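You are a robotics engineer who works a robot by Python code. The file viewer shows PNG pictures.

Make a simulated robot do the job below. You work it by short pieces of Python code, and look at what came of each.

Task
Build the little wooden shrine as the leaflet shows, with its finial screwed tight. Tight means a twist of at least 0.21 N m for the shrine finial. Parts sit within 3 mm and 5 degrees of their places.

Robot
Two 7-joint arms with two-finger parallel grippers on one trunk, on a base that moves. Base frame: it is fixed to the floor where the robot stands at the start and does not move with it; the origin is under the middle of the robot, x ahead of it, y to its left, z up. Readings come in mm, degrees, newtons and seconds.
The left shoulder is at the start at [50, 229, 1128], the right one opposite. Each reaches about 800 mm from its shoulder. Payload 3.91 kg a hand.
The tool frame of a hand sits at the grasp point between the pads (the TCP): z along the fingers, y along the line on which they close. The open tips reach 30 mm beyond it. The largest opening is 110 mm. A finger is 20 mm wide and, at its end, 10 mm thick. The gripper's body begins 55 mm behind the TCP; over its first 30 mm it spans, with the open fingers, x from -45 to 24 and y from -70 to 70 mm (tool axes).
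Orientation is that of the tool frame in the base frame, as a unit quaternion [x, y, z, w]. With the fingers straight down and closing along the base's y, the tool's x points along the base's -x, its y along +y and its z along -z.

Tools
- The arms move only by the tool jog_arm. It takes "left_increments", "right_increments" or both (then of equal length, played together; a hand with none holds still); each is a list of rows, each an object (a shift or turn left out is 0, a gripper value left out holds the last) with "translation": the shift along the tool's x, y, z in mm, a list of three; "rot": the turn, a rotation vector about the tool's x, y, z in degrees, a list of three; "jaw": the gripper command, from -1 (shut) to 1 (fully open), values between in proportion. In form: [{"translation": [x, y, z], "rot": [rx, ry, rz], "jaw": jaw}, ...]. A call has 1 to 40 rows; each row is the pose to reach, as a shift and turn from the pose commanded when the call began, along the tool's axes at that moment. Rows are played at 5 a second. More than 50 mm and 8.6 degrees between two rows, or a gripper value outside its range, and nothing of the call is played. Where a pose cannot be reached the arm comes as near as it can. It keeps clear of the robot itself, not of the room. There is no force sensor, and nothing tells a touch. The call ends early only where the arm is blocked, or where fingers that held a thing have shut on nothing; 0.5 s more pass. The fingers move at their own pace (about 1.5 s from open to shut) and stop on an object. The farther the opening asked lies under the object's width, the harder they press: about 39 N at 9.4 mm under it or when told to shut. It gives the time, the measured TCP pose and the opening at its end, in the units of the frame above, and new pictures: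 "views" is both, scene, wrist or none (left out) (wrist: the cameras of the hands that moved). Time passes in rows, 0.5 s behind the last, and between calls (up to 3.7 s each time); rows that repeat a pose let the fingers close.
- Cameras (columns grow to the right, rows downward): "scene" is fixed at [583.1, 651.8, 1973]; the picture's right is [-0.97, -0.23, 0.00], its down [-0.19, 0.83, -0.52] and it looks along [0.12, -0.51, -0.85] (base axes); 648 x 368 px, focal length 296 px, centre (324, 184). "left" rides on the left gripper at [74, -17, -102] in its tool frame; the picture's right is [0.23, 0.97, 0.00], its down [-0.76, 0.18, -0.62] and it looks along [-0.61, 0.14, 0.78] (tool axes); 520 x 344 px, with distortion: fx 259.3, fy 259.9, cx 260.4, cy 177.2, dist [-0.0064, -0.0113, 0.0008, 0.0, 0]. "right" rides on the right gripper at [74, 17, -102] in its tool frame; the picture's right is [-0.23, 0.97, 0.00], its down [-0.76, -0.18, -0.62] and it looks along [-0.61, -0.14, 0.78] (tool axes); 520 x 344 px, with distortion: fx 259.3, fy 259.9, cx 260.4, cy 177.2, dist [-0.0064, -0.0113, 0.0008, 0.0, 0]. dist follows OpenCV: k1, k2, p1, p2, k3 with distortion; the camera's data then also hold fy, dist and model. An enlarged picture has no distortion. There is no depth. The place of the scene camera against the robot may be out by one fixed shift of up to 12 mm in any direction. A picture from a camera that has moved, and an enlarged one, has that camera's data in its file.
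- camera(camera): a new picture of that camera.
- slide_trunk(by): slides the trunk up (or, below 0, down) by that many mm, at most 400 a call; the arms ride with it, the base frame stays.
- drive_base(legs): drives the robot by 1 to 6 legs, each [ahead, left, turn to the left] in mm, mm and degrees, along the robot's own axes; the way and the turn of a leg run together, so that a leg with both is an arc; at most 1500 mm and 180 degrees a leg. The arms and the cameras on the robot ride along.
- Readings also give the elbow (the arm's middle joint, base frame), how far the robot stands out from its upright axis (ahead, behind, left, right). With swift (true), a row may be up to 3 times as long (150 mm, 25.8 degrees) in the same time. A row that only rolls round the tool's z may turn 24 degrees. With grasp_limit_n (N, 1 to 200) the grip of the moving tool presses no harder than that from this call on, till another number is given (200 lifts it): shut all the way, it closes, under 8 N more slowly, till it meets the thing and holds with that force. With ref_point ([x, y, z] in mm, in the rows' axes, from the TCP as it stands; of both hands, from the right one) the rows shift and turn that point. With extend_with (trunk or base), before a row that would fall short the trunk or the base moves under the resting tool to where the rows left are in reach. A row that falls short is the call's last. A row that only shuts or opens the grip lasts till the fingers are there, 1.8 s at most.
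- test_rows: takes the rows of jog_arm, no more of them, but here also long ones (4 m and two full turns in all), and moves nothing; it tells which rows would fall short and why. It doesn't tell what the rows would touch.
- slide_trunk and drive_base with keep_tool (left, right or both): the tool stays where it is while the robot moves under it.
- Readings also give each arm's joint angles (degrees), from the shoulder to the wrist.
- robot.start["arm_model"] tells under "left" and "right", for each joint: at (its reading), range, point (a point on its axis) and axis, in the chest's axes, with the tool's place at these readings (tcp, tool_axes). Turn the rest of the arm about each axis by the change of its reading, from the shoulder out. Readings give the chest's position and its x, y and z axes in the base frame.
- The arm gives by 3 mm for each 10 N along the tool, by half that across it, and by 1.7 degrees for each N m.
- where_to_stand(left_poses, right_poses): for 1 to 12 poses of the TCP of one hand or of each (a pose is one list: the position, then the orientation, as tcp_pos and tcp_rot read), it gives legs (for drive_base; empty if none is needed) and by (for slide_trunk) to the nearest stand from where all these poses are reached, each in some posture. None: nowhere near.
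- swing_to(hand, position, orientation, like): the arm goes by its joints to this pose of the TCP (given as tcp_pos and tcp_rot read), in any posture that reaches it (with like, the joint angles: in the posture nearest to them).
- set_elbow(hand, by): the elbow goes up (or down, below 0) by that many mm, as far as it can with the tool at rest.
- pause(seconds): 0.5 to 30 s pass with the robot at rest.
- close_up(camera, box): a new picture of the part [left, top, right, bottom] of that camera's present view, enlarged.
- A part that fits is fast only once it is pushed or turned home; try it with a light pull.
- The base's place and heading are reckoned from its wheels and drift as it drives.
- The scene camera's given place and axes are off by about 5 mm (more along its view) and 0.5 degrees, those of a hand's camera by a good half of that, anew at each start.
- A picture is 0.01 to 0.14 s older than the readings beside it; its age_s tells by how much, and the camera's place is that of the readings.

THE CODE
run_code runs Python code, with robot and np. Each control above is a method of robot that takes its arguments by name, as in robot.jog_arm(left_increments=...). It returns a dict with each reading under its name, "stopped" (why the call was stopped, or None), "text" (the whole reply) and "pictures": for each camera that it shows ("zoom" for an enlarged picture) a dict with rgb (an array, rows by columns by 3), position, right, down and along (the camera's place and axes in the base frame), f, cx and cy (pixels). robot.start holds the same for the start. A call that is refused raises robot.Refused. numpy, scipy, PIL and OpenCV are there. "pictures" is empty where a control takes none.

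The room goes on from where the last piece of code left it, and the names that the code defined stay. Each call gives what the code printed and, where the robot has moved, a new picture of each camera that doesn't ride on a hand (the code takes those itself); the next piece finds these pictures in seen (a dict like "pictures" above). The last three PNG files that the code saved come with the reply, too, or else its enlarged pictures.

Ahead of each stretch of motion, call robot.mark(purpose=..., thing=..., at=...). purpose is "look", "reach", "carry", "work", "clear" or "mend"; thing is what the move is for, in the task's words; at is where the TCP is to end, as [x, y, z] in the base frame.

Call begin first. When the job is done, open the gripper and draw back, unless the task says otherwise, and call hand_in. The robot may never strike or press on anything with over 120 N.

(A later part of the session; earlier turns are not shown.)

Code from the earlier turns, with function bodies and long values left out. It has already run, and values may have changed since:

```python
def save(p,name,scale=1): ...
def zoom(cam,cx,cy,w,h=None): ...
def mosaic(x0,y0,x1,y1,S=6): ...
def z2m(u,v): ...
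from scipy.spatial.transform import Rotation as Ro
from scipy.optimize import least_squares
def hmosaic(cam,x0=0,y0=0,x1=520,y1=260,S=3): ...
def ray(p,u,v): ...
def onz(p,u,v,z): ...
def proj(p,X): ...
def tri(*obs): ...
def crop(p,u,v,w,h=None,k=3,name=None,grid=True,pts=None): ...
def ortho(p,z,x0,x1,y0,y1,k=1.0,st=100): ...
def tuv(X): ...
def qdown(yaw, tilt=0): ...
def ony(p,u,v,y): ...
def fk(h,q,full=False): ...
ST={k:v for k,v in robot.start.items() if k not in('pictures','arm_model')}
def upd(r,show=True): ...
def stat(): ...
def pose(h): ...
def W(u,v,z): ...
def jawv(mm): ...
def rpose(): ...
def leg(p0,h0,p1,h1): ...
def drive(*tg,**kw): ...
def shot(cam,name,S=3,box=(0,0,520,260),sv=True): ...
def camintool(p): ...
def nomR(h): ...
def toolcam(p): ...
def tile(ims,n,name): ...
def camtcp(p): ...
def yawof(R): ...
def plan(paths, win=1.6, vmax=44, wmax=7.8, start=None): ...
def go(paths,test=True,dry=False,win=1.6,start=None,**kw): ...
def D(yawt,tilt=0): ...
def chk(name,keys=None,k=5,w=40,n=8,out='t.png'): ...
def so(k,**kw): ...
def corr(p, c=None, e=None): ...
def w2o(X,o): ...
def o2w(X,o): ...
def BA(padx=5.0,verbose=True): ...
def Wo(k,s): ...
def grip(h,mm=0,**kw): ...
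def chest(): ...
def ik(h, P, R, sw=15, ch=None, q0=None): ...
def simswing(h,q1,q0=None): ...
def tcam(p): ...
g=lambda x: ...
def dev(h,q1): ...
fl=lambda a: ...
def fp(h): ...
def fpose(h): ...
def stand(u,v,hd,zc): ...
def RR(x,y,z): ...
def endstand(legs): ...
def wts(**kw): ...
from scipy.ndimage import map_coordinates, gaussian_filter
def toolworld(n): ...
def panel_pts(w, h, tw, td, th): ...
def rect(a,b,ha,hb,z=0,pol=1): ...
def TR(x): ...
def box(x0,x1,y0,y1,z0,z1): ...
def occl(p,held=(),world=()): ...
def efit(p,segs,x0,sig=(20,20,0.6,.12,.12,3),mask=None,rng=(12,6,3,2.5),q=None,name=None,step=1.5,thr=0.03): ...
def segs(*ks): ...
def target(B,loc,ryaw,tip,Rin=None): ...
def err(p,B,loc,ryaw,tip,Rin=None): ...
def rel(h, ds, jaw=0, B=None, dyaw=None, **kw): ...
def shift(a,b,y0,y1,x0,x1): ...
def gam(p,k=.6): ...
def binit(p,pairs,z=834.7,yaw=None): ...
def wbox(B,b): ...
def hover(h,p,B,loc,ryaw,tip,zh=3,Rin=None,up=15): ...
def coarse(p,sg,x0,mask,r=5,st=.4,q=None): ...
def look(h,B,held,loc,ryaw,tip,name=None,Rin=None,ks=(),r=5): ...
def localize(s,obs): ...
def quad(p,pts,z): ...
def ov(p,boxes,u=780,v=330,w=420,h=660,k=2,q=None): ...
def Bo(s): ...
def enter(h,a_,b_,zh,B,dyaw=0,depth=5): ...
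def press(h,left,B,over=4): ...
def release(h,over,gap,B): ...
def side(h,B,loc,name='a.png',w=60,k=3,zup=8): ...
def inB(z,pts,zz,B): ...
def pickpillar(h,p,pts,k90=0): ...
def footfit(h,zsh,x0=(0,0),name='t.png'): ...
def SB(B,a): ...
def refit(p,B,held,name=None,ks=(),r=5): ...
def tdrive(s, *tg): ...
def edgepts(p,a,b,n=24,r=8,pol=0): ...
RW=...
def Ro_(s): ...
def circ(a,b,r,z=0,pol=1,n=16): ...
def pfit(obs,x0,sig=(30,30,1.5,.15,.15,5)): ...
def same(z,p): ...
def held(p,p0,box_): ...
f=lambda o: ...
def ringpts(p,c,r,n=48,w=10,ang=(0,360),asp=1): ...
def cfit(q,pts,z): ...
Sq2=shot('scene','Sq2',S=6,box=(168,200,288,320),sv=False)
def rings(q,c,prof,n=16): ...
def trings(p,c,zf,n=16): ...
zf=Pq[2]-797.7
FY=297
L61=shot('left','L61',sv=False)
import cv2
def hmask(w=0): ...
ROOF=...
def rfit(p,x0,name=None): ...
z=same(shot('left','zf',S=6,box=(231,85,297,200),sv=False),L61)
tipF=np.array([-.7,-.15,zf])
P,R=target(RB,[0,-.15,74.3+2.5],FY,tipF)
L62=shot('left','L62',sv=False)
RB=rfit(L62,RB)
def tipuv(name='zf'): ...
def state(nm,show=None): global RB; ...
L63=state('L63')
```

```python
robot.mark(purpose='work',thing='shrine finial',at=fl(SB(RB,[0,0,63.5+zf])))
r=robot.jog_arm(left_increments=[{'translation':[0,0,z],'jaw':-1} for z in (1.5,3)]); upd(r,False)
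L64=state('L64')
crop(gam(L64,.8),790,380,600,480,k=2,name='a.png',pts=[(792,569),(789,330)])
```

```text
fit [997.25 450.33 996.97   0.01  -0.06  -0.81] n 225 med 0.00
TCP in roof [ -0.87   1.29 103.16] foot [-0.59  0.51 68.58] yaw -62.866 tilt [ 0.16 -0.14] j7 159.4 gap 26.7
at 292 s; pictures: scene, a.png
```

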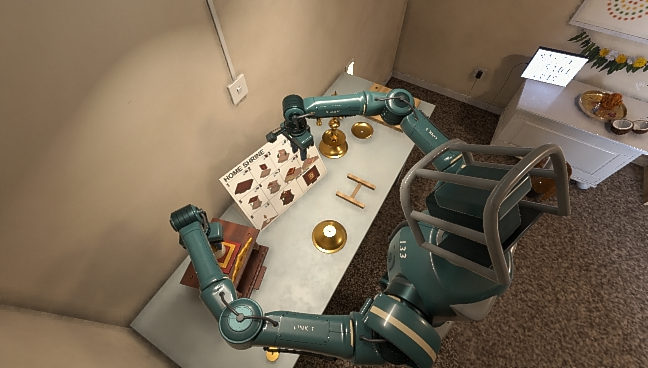

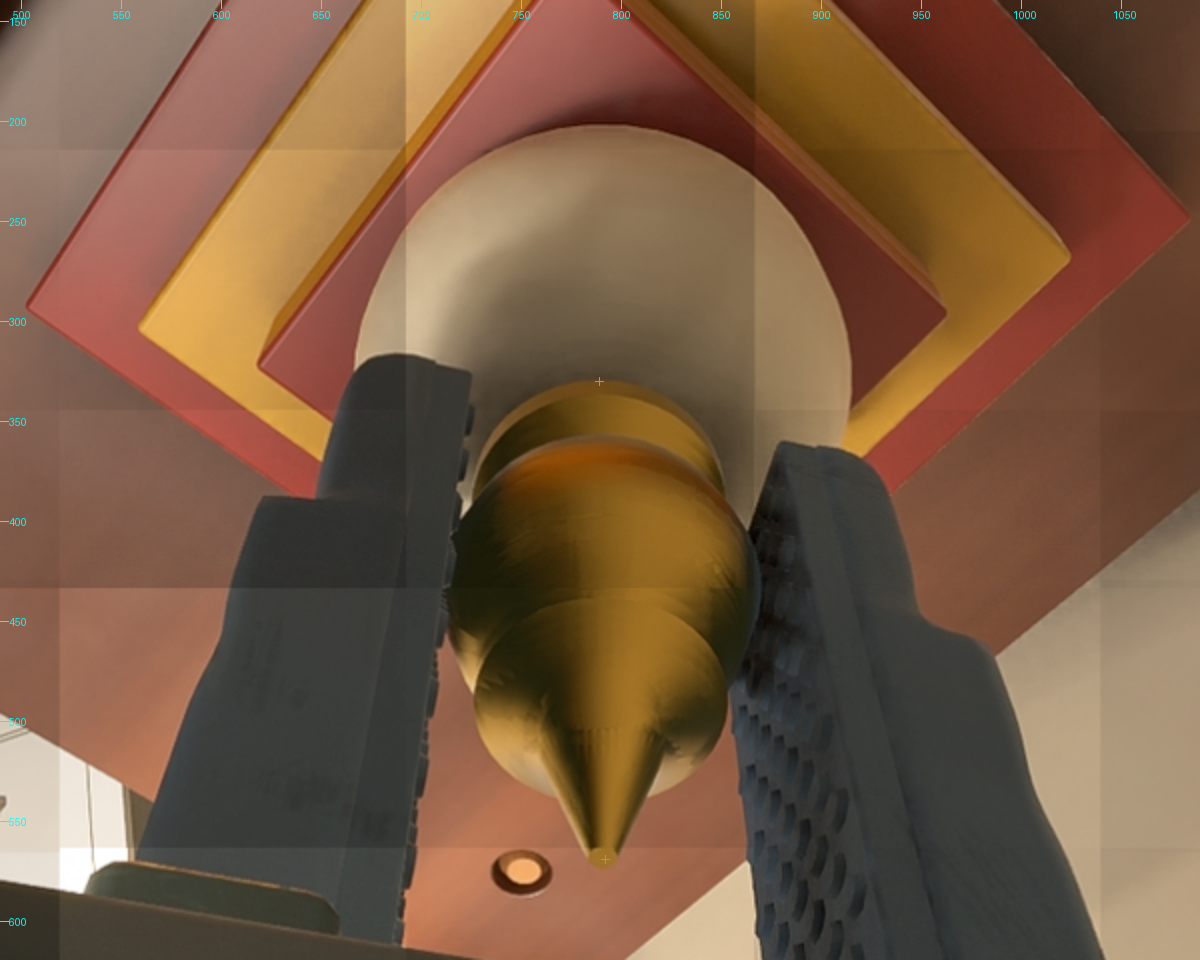

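```python
def roll(total,shift=(0,0,0),adv=0,jaw=-1,pre=[],post=[],ecc=(0,0),**kw):
    n=int(np.ceil(abs(total)/23.5))+1; w=np.r_[.5,np.ones(n-2),.5] if n>2 else np.ones(n); a=np.cumsum(w)/w.sum()*total
    sh=np.array(shift,float); e=np.array([*ecc,0.])
    rows=[{'rot':[0,0,float(x)],'translation':fl(sh*min(1,(i+1)/2)+[0,0,adv*x/total]+e-Ro.from_euler('z',x,degrees=True).apply(e)),'jaw':jaw} for i,x in enumerate(a)]
    rows=pre+rows+[{**rows[-1],**p} for p in post]
    r=robot.jog_arm(left_increments=rows,**kw); upd(r,False); print('t',ST['clock'],'stopped',ST['stopped'],ST['left_joint angles']); return r
sh=L64['Rl'].inv().apply([.5,-.5,0])
try:
    roll(318,sh,adv=1.4,ecc=(-.6,-.15))
    L65=state('L65','b.png')
    crop(gam(L65,.8),790,380,600,480,k=2,name='a.png',pts=[(792,569),(789,330)])
except robot.Refused as ex: print(ex)
```

```text
t 295.8 stopped None [93.7, 35.5, -93.3, 57.1, -86.7, 90.4, -158.0]
fit [997.67 450.15 996.47   0.04   0.03  -0.78] n 282 med 0.02
TCP in roof [ -1.33   0.41 101.87] foot [-0.67 -0.16 67.3 ] yaw -20.709 tilt [ 0.1  -0.31] j7 -158.0 gap 26.6
at 296 s; pictures: scene, b.png, a.png
```

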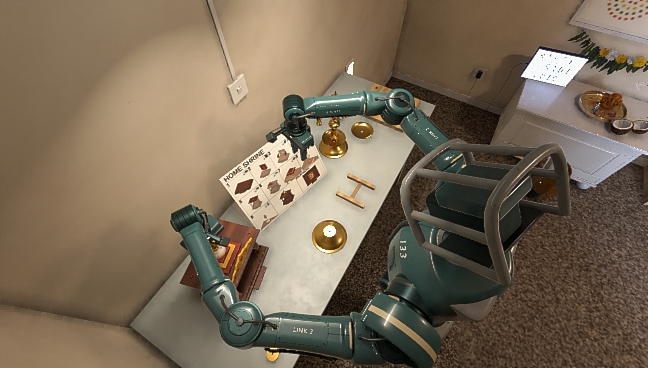

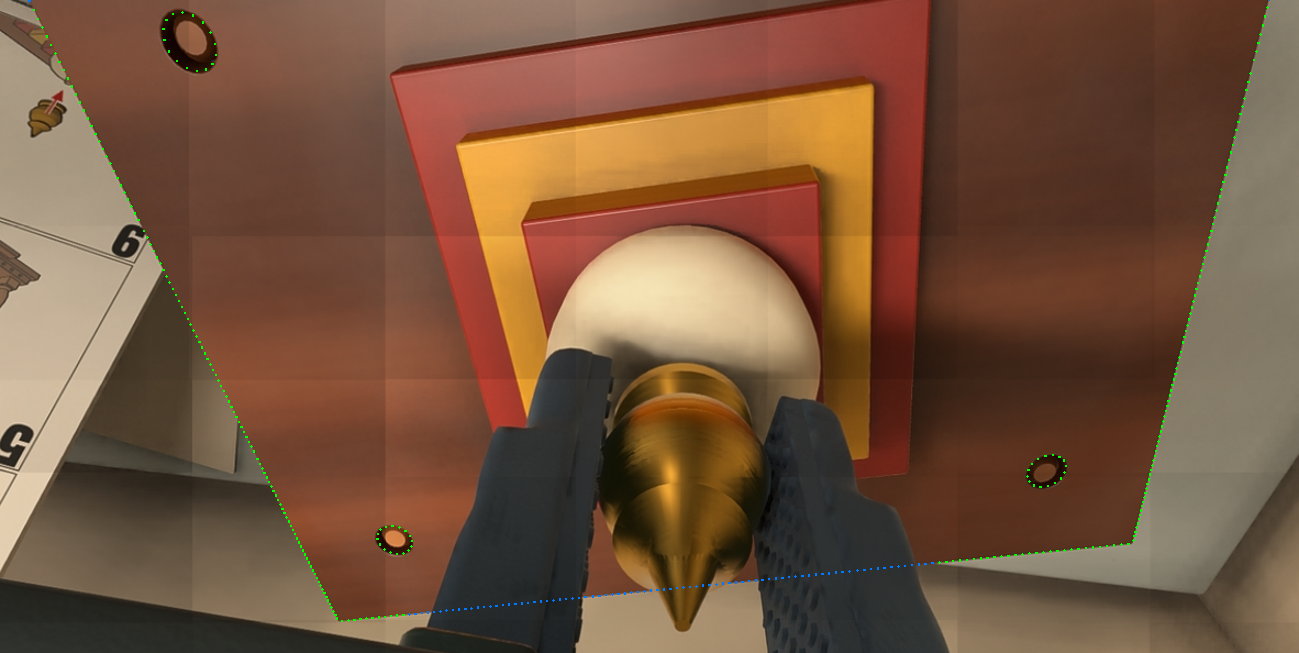

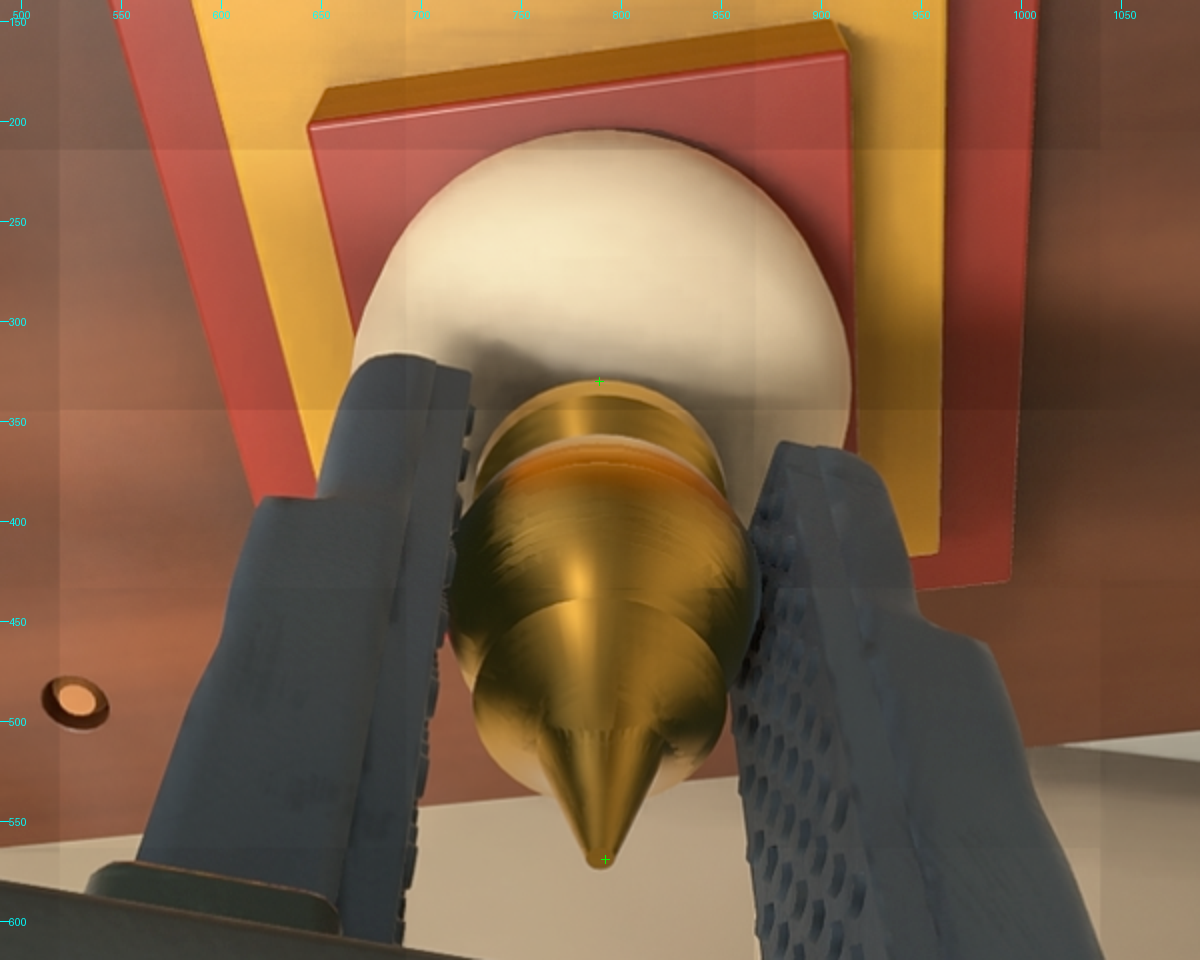

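```python
sh=L65['Rl'].inv().apply([.9,-.5,1.5])
roll(-320,sh,jaw=jawv(38),pre=[{'jaw':jawv(38)}])
L66=state('L66')
def fintip(p,c=(792,565),show=False):
    z=same(shot('left','zt',S=6,box=(244,165,284,205),sv=False),p); return z
def finz(p,uv):
    # height of the finial's tip over the roof, taking it to lie on the rod's axis
    t,Rb=TR(RB); o,d=ray(corr(p),*uv); o=Rb.inv().apply(o-t); d=Rb.inv().apply(d); s=-(o[:2]@d[:2])/(d[:2]@d[:2]); return o+s*d
crop(gam(L66,.8),790,380,600,480,k=2,name='a.png',pts=[(792,569),(789,330)])
```

```text
t 299.8 stopped None [98.2, 34.5, -102.7, 56.6, -80.2, 86.8, 161.5]
fit [997.06 450.48 996.77   0.1    0.    -0.91] n 223 med 0.02
TCP in roof [  0.34  -0.73 101.47] foot [ 0.73 -1.39 66.89] yaw -60.705 tilt [0.3  0.03] j7 161.5 gap 37.8
at 300 s; pictures: scene, a.png
```

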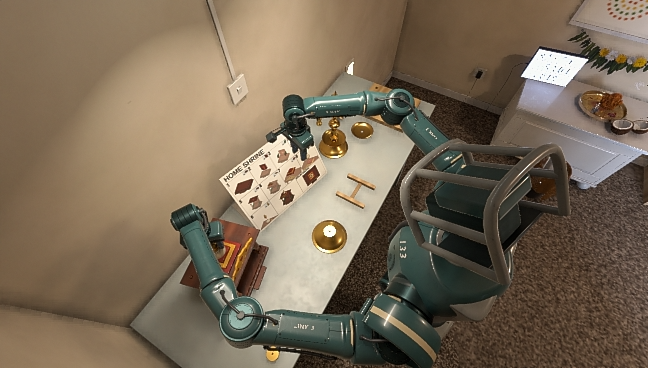

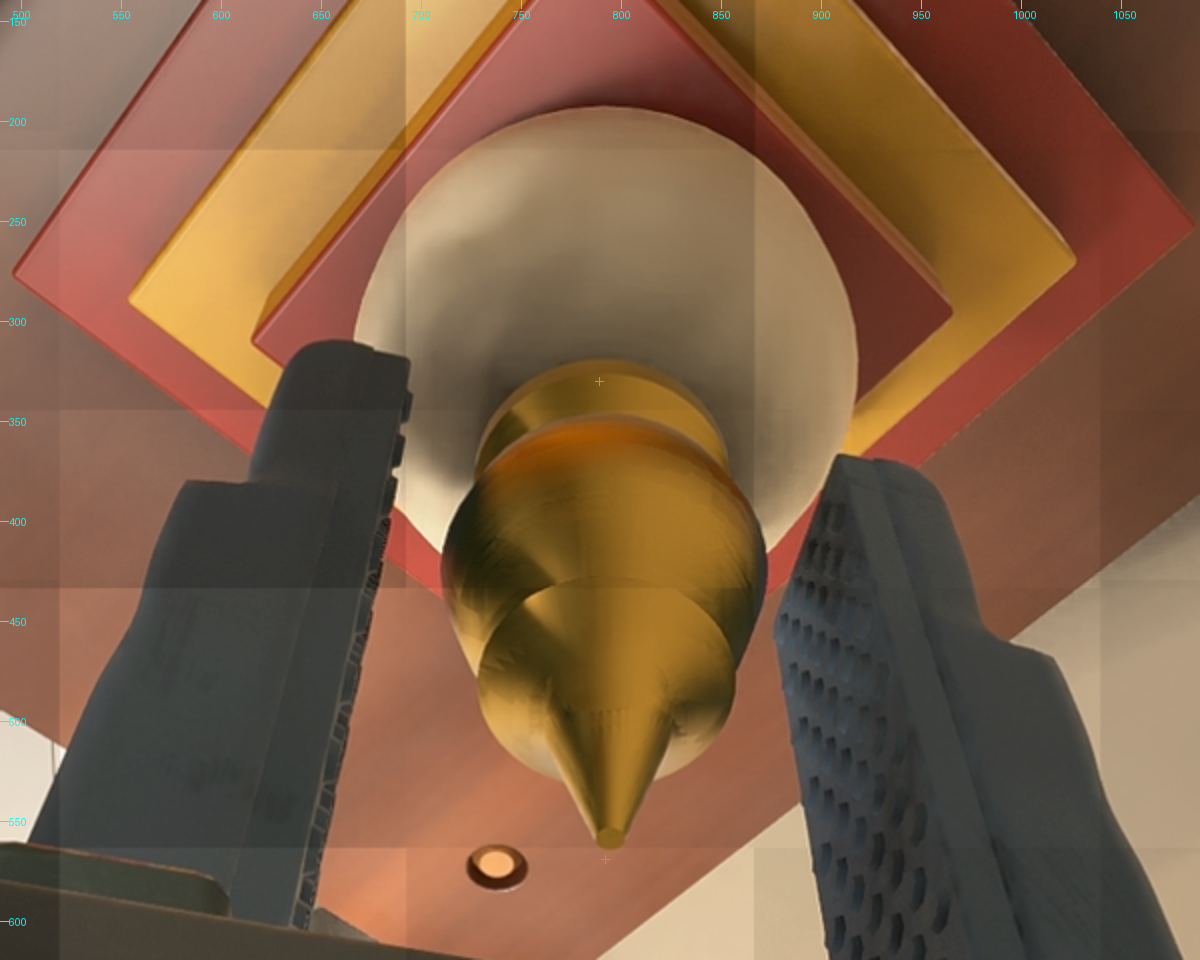

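```python
def finh(p):
    # height of the finial's foot from its near rim (radius 11.5), and of its tip
    t,Rb=TR(RB); q=corr(p); o=Rb.inv().apply(q['position']-t); n=o[:2]/np.linalg.norm(o[:2]); I=gaussian_filter(p['rgb'].astype(np.float32),(.7,.7,0)); S=np.log(I[...,2]+10)-np.log(I[...,0]+10); out=[]
    for r,hs in ((11.5,np.arange(58,72,.05)),(-1.,np.arange(112,127,.05))):
        uv=proj(q,t+Rb.apply(np.c_[np.tile(n*r,(len(hs),1)),hs])); g=np.abs(np.gradient(sum(map_coordinates(S,[uv[:,1],uv[:,0]+k],order=3) for k in(-2,-1,0,1,2)))); out.append(hs[g.argmax()])
    print('finial foot, tip',np.round(out,2)); return out
finh(L66)
sh=L66['Rl'].inv().apply([-.2,.5,0])
roll(322,sh,adv=1.4,pre=[{'jaw':-1}]*2)
L67=state('L67'); finh(L67)
crop(gam(L67,.8),790,380,600,480,k=2,name='a.png',pts=[(792,569),(789,330)])
```

```text
finial foot, tip [ 66.8 120. ]
t 304.6 stopped None [93.6, 34.9, -93.2, 56.1, -86.8, 90.6, -160.5]
fit [997.22 450.11 997.     0.04   0.01  -0.92] n 273 med 0.03
TCP in roof [  0.65  -0.41 100.34] foot [ 1.21 -0.9  65.76] yaw -22.716 tilt [-0.06 -0.14] j7 -160.5 gap 27.2
finial foot, tip [ 69.05 118.85]
at 305 s; pictures: scene, a.png
```

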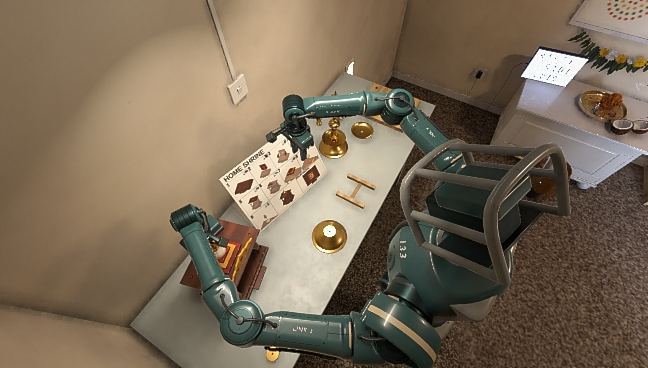

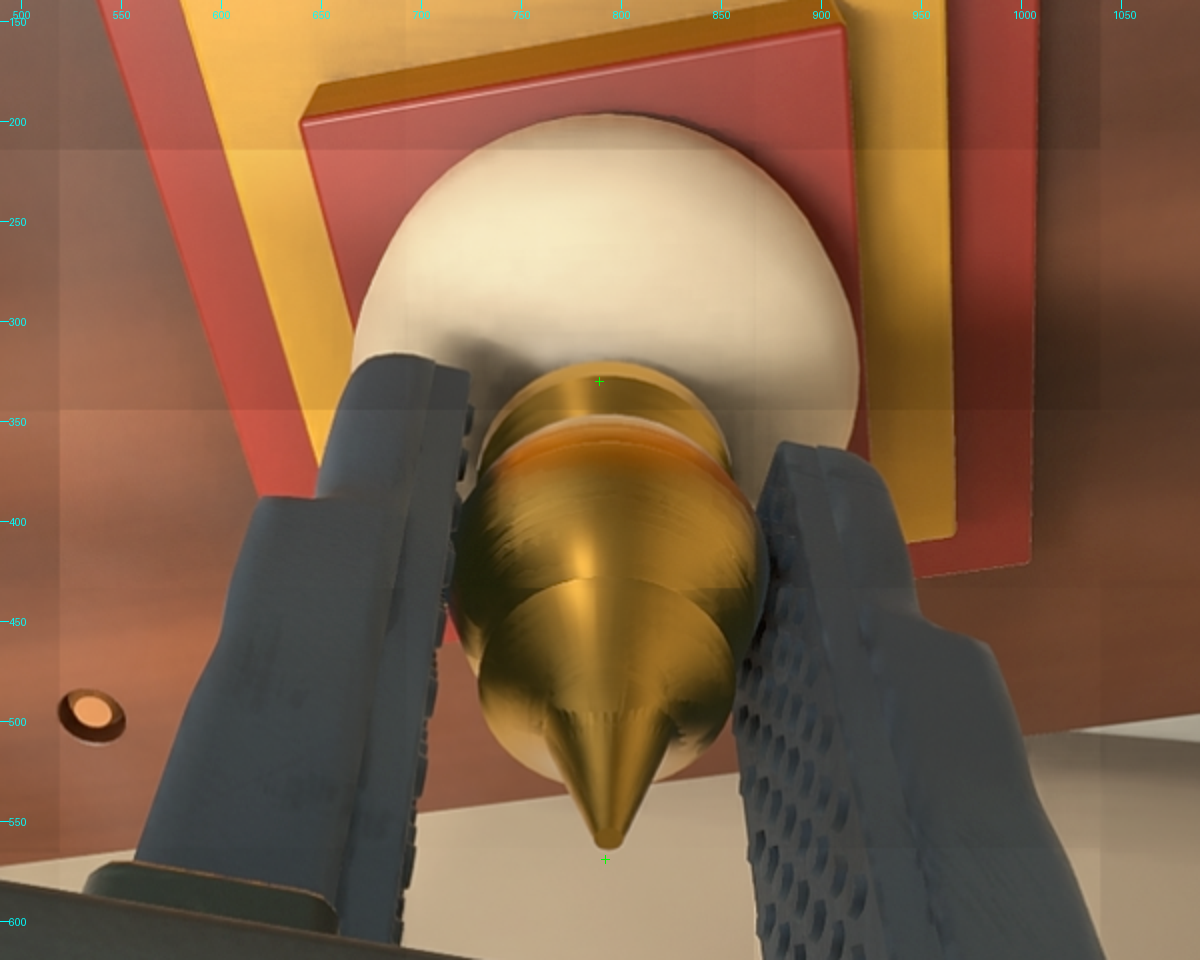

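```python
def ang(total):
    n=int(np.ceil(abs(total)/23.5))+1; w=np.r_[.5,np.ones(n-2),.5]; return np.cumsum(w)/w.sum()*total
def stroke(back,fwd,sh,**kw):
    sh=np.array(sh,float); jo=jawv(38)
    rows=[{'jaw':jo}]+[{'rot':[0,0,float(x)],'translation':fl(sh),'jaw':jo} for x in ang(-back)]
    rows+=[{**rows[-1],'jaw':-1}]*2
    rows+=[{'rot':[0,0,float(x-back)],'translation':fl(sh+[0,0,1.3*x/360]),'jaw':-1} for x in ang(fwd)]
    r=robot.jog_arm(left_increments=rows,**kw); upd(r,False); print('t',ST['clock'],'stopped',ST['stopped'],ST['left_joint angles']); return r
stroke(322,322,L67['Rl'].inv().apply([-.5,.3,0]))
L68=state('L68'); finh(L68)
crop(gam(L68,.8),790,380,600,480,k=2,name='a.png',pts=[(792,569),(789,330)])
```

```text
t 312.9 stopped None [93.2, 35.2, -92.6, 56.6, -87.3, 90.6, -160.6]
fit [996.67 449.99 996.77  -0.01   0.03  -1.06] n 271 med 0.05
TCP in roof [-0.11 -0.06 99.44] foot [ 0.49 -0.55 64.87] yaw -22.811 tilt [ 0.01 -0.14] j7 -160.6 gap 26.8
finial foot, tip [ 68.  117.8]
at 313 s; pictures: scene, a.png
```

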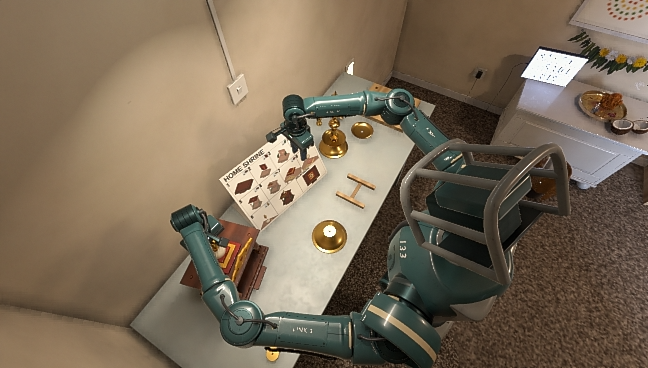

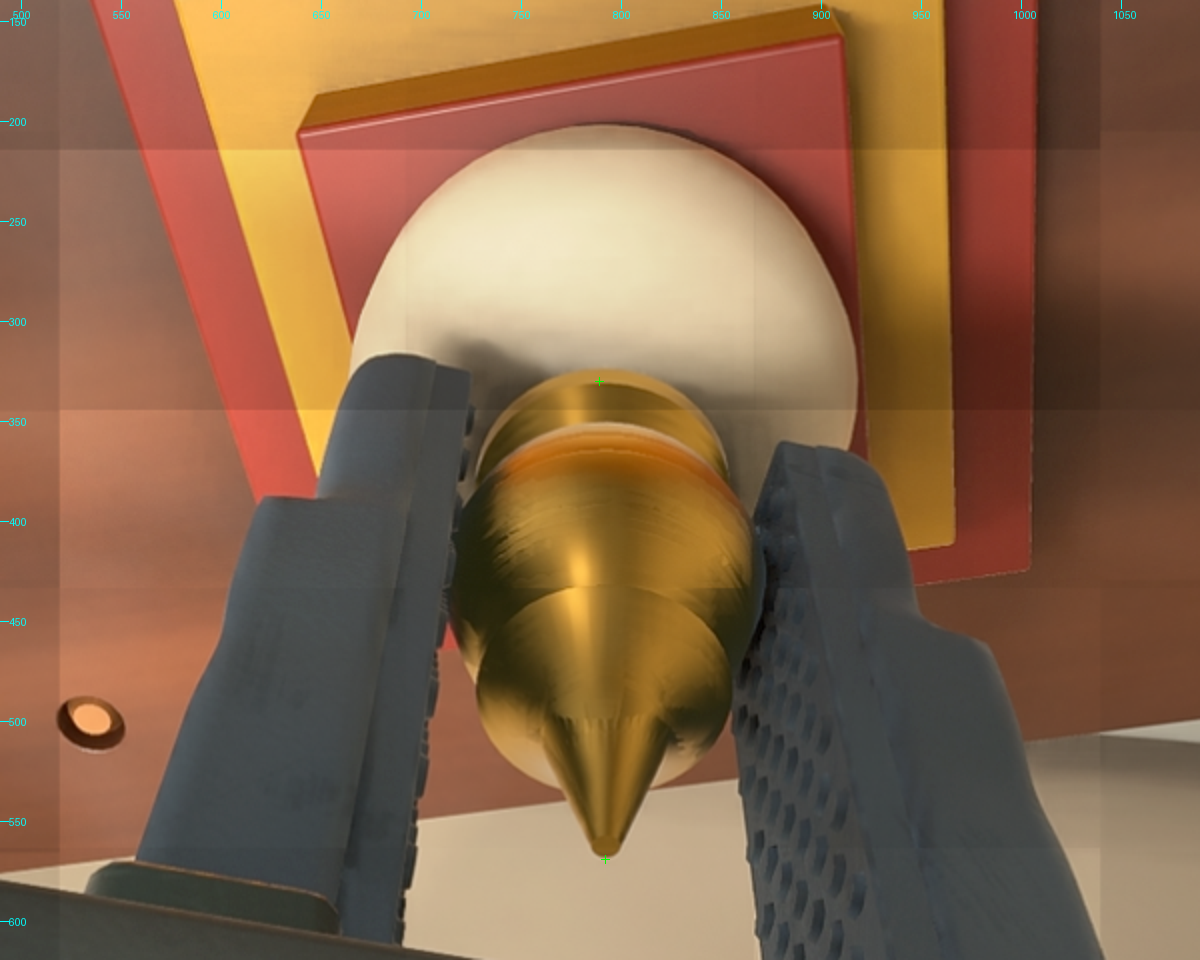

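```python
def sroof(name=None):
    z=shot('scene','zs',S=6,box=(168,200,288,320),sv=False)
    m=np.zeros(z['rgb'].shape[:2],np.uint8); I=z['rgb'].astype(int); m[(I[...,1]>I[...,0]+4)]=1; m=cv2.dilate(m,np.ones((15,15),np.uint8))
    x=efit(z,ROOF,RW,sig=(20,20,.01,.01,.01,5),mask=m,rng=(10,5,2.5),name=name,thr=.02); return z,x
z0,x0=sroof('b.png')
CMD=-22.705+322-60
stroke(322,60,L68['Rl'].inv().apply([0,0,0]))
L69=state('L69'); finh(L69); z1,x1=sroof()
print('lag vs roof',(yawof(L69['Rl'])-CMD+180)%360-180,'roof turned',x1[5]-x0[5])
crop(gam(L69,.8),790,380,600,480,k=2,name='a.png',pts=[(792,569),(789,330)])
```

```text
fit [991.96 418.71 995.62  -0.    -0.    -1.79] n 272 med 0.25
t 318.9 stopped None [96.1, 35.2, -98.9, 56.9, -82.9, 87.9, 101.6]
fit [997.31 449.58 996.03  -0.04  -0.05  -1.  ] n 144 med 0.03
TCP in roof [ 0.14  0.85 99.33] foot [-0.21  0.22 64.76] yaw -120.561 tilt [ 0.23 -0.17] j7 101.6 gap 26.8
finial foot, tip [ 63.95 125.5 ]
fit [995.91 418.52 995.62  -0.    -0.    -2.07] n 366 med 0.23
lag vs roof 0.1444001518863729 roof turned -0.2735082354724603
at 319 s; pictures: scene, b.png, a.png
```

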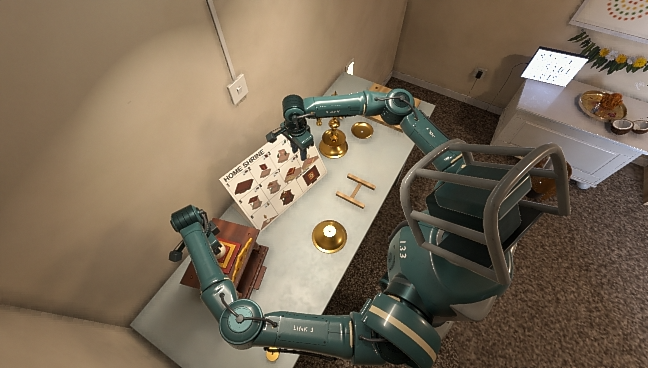

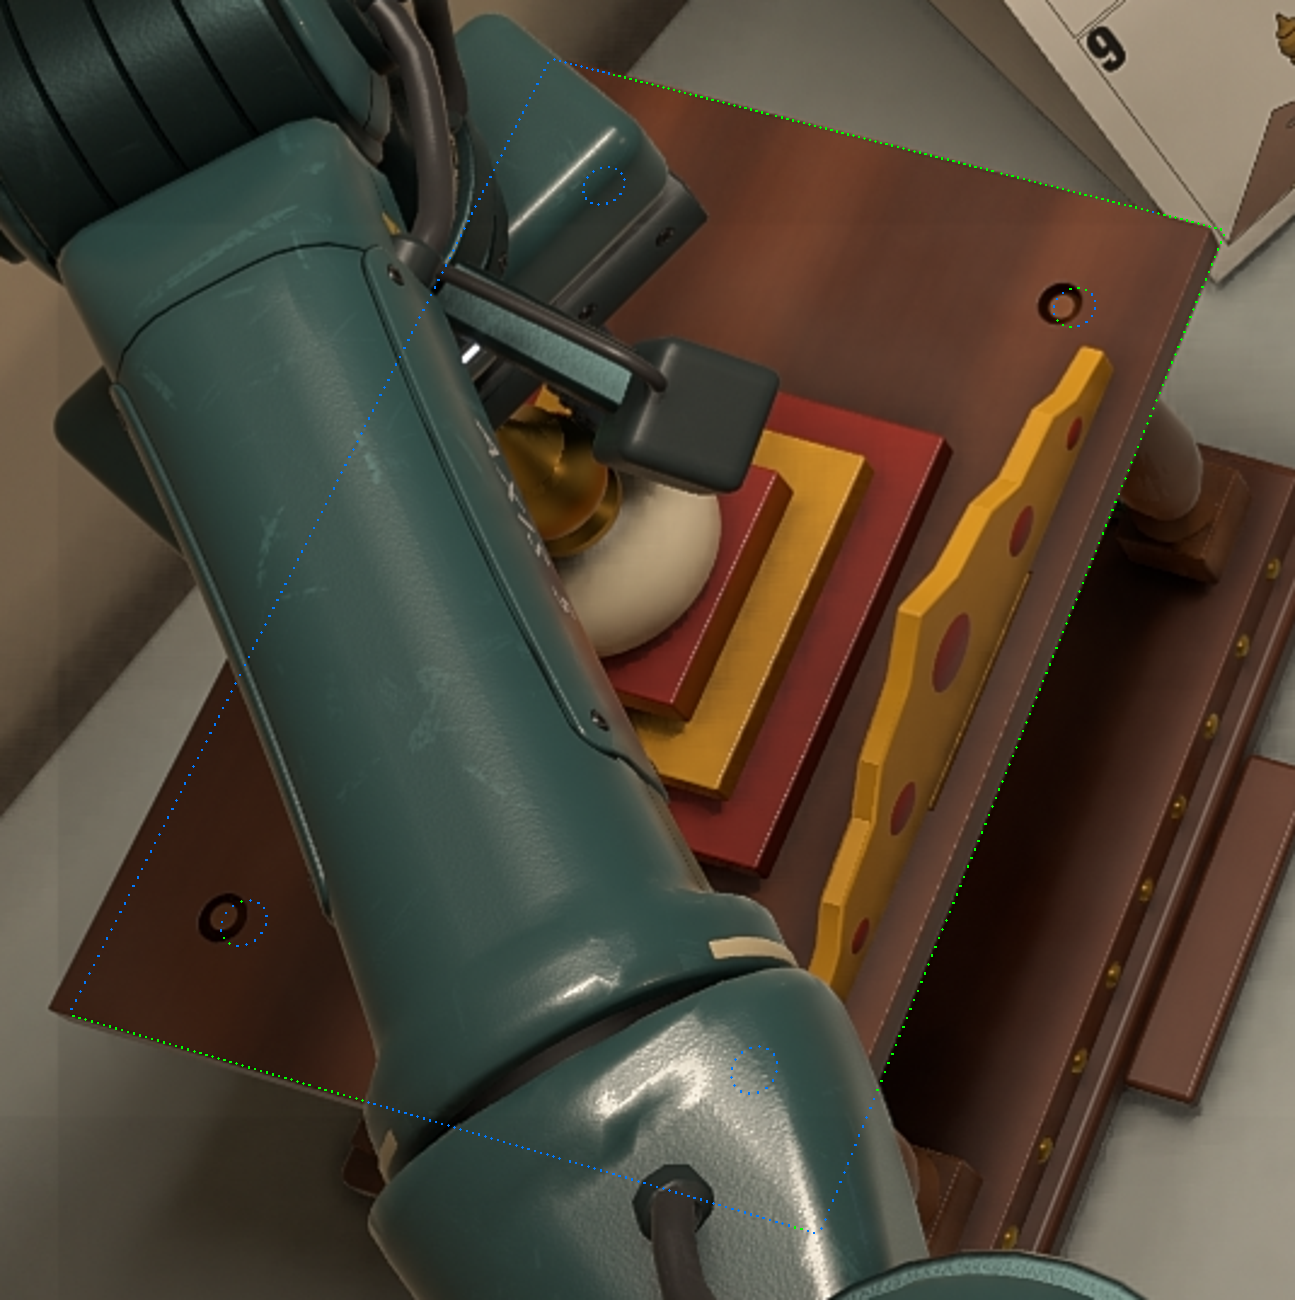

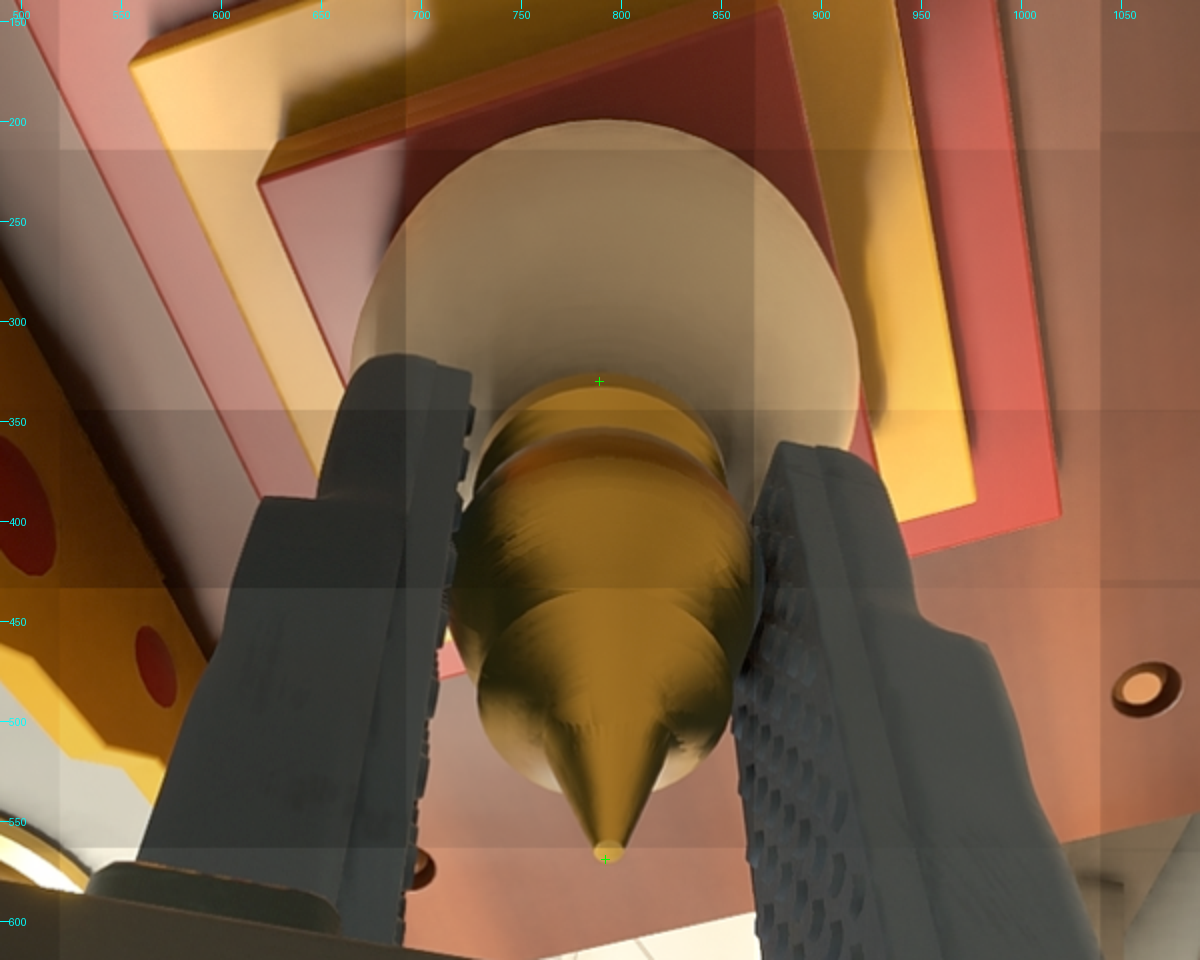

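```python
def track(z,ref,uv,w=14):
    g=lambda p:gaussian_filter(np.log(p['rgb'].astype(np.float32).mean(-1)+12),1.)
    A,Bm=g(ref),g(z); yy,xx=np.mgrid[-w:w+1,-w:w+1]; T=map_coordinates(A,[yy+uv[1],xx+uv[0]],order=1); T=(T-T.mean())/T.std()
    def f(d):
        S=map_coordinates(Bm,[yy+uv[1]+d[1],xx+uv[0]+d[0]],order=3,prefilter=False); return ((S-S.mean())/S.std()-T).ravel()
    best=min(((np.sum(f((a,b))**2),a,b) for a in range(-12,13,2) for b in range(-12,13,2))); s=least_squares(f,np.array(best[1:],float)+.01,diff_step=None)
    return s.x,np.mean(s.fun**2)
RP=np.array([(731,313),(212,694),(104,749),(823,265),(407,158),(439,236)])/1.5; BP=np.array([(905,428),(887,602),(812,808),(287,858),(692,985)])/1.5
def rigid(z,pts,zz,ref=None):
    ref=ref or Sq2; X=[];Y=[]
    for uv in pts:
        d,c=track(z,ref,uv)
        if c<.08: X.append(onz(corr(ref),*uv,zz)[:2]-RW[:2]); Y.append(onz(corr(ref),*(uv+d),zz)[:2]-RW[:2])
    X,Y=np.array(X)@[1,1j],np.array(Y)@[1,1j]; a=np.angle(((Y-Y.mean())*np.conj(X-X.mean())).sum()); t=Y.mean()-X.mean()*np.exp(1j*a)
    return np.array([t.real,t.imag,np.degrees(a),len(X)])
def scheck(z=None):
    z=z or shot('scene','zs',S=6,box=(168,200,288,320),sv=False); a=rigid(z,RP,995.6); b=rigid(z,BP,808); print('roof moved',a.round(3),'base moved',b.round(3)); return a,b,z
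scheck(z0);scheck(z1)
for p in (L61,L62,L63,L64,L65,L66,L67,L68,L69): print('%.3f %.3f'%(yawof(p['Rl']),yawof(camtcp(p)[1])),p['st']['left_joint angles'][6],'%.2f'%yawof(Ro.from_quat(p['st']['left_tcp_rot'])))
rfit(L69,RB,'a.png')
```

```text
roof moved [ 0.51 -0.06 -0.07  4.  ] base moved [ 0.02 -0.01  0.    2.  ]
roof moved [ 0.39 -0.1  -0.08  4.  ] base moved [ 0.02 -0.02 -0.    2.  ]
Traceback (most recent call last):
  File "code156", line 19, in <module>
    for p in (L61,L62,L63,L64,L65,L66,L67,L68,L69): print('%.3f %.3f'%(yawof(p['Rl']),yawof(camtcp(p)[1])),p['st']['left_joint angles'][6],'%.2f'%yawof(Ro.from_quat(p['st']['left_tcp_rot'])))
                                                                             ~^^^^^^
KeyError: 'Rl'
at 319 s; pictures: none, as the robot has not moved
```

```python
HIST=[]
def turn(a,nm,sh=(0,0,0),**kw):
    global CMD
    CMD-=a
    r=robot.jog_arm(left_increments=[{'rot':[0,0,float(x)],'translation':fl(np.array(sh)+[0,0,1.3*x/360]),'jaw':-1} for x in (ang(a) if a>12 else [a/2,a])],**kw); upd(r,False); print('t',ST['clock'],'stopped',ST['stopped'])
    return meas(nm)
def meas(nm):
    p=state(nm); h=finh(p); a,b,z=scheck(); lag=(yawof(p['Rl'])+a[2]-CMD+180)%360-180
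    l2=(yawof(camtcp(p)[1])+.88-CMD+180)%360-180; l3=(yawof(pose('left')[1])+.88-CMD+180)%360-180
    print('LAG by pictures %.3f, by readings %.2f %.2f'%(lag,l2,l3)); HIST.append((nm,CMD,lag,l2,l3,h,a,b))
    crop(gam(p,.8),790,380,600,480,k=2,name='a.png',pts=[(792,569),(789,330)]); return p
L70=turn(55,'L70')
```

```text
t 320.0 stopped None
fit [997.22 448.98 998.41  -0.06  -0.04  -1.1 ] n 253 med 0.05
TCP in roof [ 0.37  0.09 98.89] foot [-0.19  0.14 64.31] yaw -175.547 tilt [ 0.25 -0.08] j7 46.8 gap 26.8
finial foot, tip [ 64.45 123.05]
roof moved [-0.   -0.07 -0.08  4.  ] base moved [ 0.02 -0.02 -0.    2.  ]
LAG by pictures 0.082, by readings -0.06 0.02
at 320 s; pictures: scene, a.png
```

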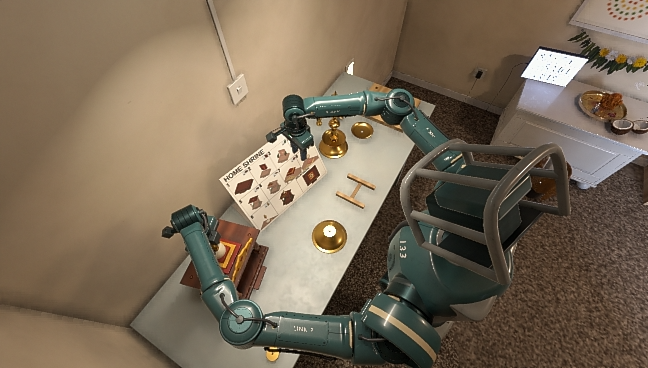

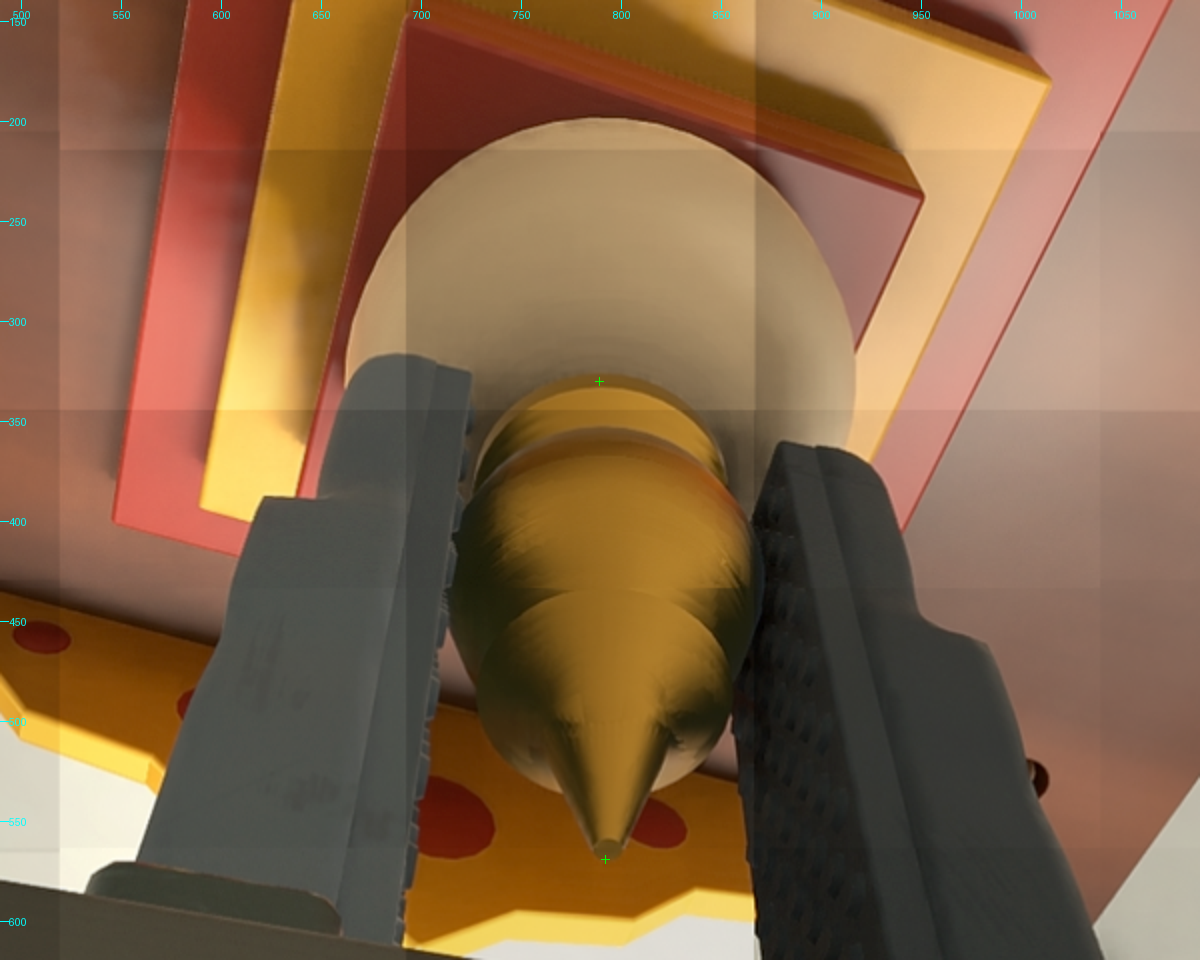

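```python
for i in range(3):
    p=turn(69,'L71_%d'%i); nm,_,lag,l2,l3,h,a,b=HIST[-1]
    if lag>.22 or abs(a[2])>.25 or abs(b[2])>.1: break
```

```text
t 321.5 stopped None
fit [997.97 449.81 997.    -0.13  -0.01  -0.87] n 201 med 0.01
TCP in roof [ 0.19 -0.43 98.72] foot [ 0.05  0.27 64.14] yaw 115.221 tilt [ 0.04 -0.  ] j7 -22.5 gap 26.8
finial foot, tip [ 64.25 117.15]
roof moved [0.37 0.36 0.   5.  ] base moved [ 0.02 -0.02 -0.    2.  ]
LAG by pictures -0.072, by readings -0.07 -0.02
t 322.8 stopped None
fit [998.3  450.64 997.53   0.05   0.01  -0.9 ] n 187 med 0.01
TCP in roof [-0.47 -0.32 98.64] foot [ 0.15  0.03 64.07] yaw 46.404 tilt [ 0.04 -0.09] j7 -91.3 gap 26.8
finial foot, tip [ 64.1  114.95]
roof moved [ 0.6   0.97 -0.08  4.  ] base moved [ 0.02 -0.02 -0.    2.  ]
LAG by pictures 0.025, by readings 0.09 0.12
t 324.0 stopped None
fit [997.18 450.54 996.32  -0.05   0.04  -0.99] n 269 med 0.03
TCP in roof [-0.43 -0.04 98.21] foot [ 0.15 -0.43 63.63] yaw -22.618 tilt [-0.02  0.02] j7 -160.3 gap 26.8
finial foot, tip [ 66.85 116.65]
roof moved [ 0.39  0.71 -0.06  4.  ] base moved [ 0.02 -0.02 -0.    2.  ]
LAG by pictures 0.024, by readings -0.02 0.04
at 324 s; pictures: scene, a.png
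```

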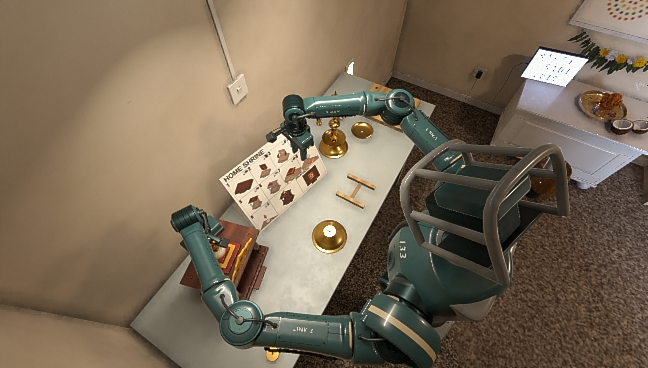

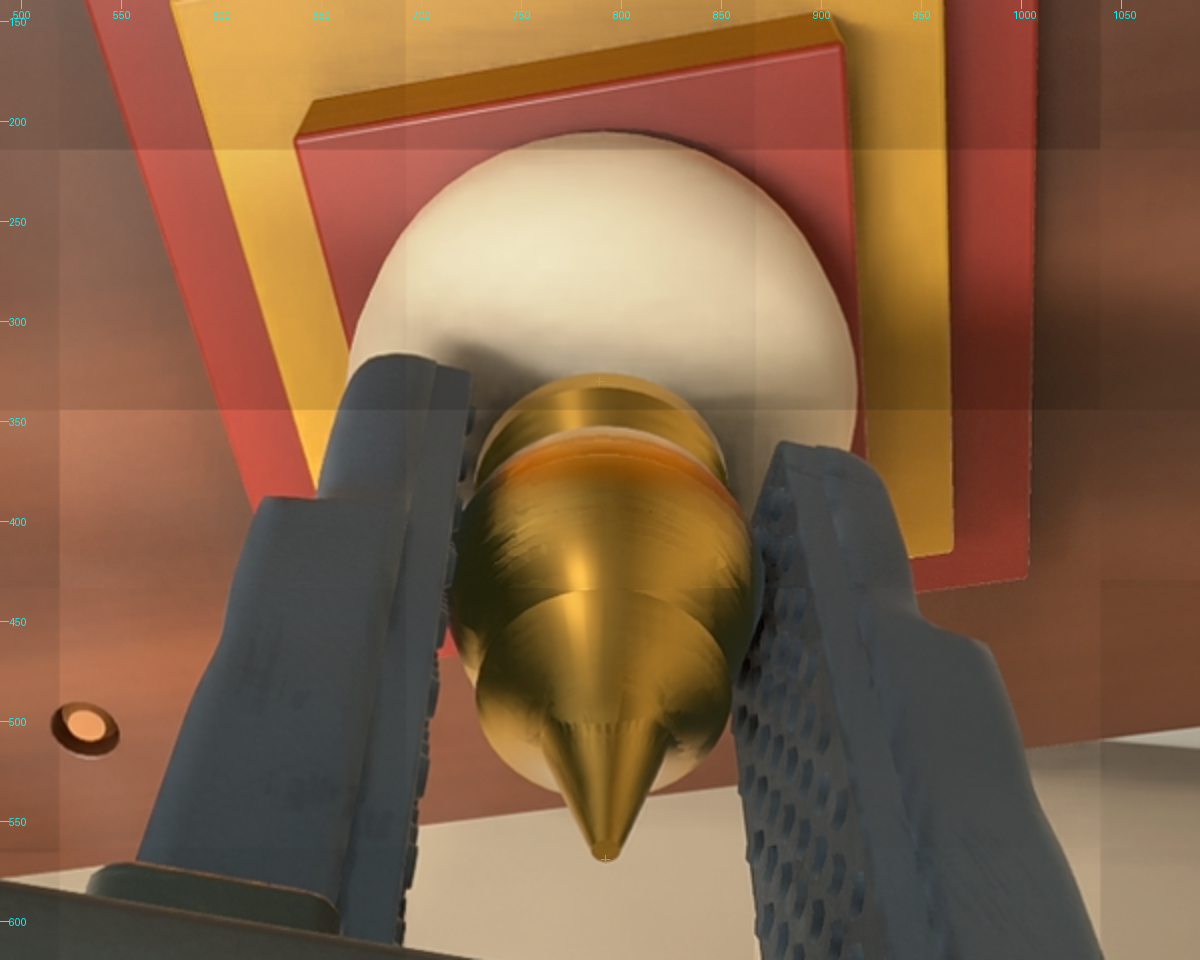

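```python
CMD+=322-110
stroke(322,110,p['Rl'].inv().apply([.1,-.3,0]))
L72=meas('L72')
```

```text
t 330.5 stopped None [96.0, 35.0, -98.7, 56.5, -83.0, 88.3, 51.3]
fit [997.6  450.36 996.94  -0.12   0.03  -1.  ] n 250 med 0.04
TCP in roof [ 0.8   0.17 98.15] foot [ 0.09  0.21 63.58] yaw -170.764 tilt [0. 0.] j7 51.3 gap 26.9
finial foot, tip [ 63.3  123.55]
roof moved [-0.21  0.11 -0.08  4.  ] base moved [ 0.02 -0.02 -0.    2.  ]
LAG by pictures -0.144, by readings -0.18 -0.15
at 331 s; pictures: scene, a.png
```

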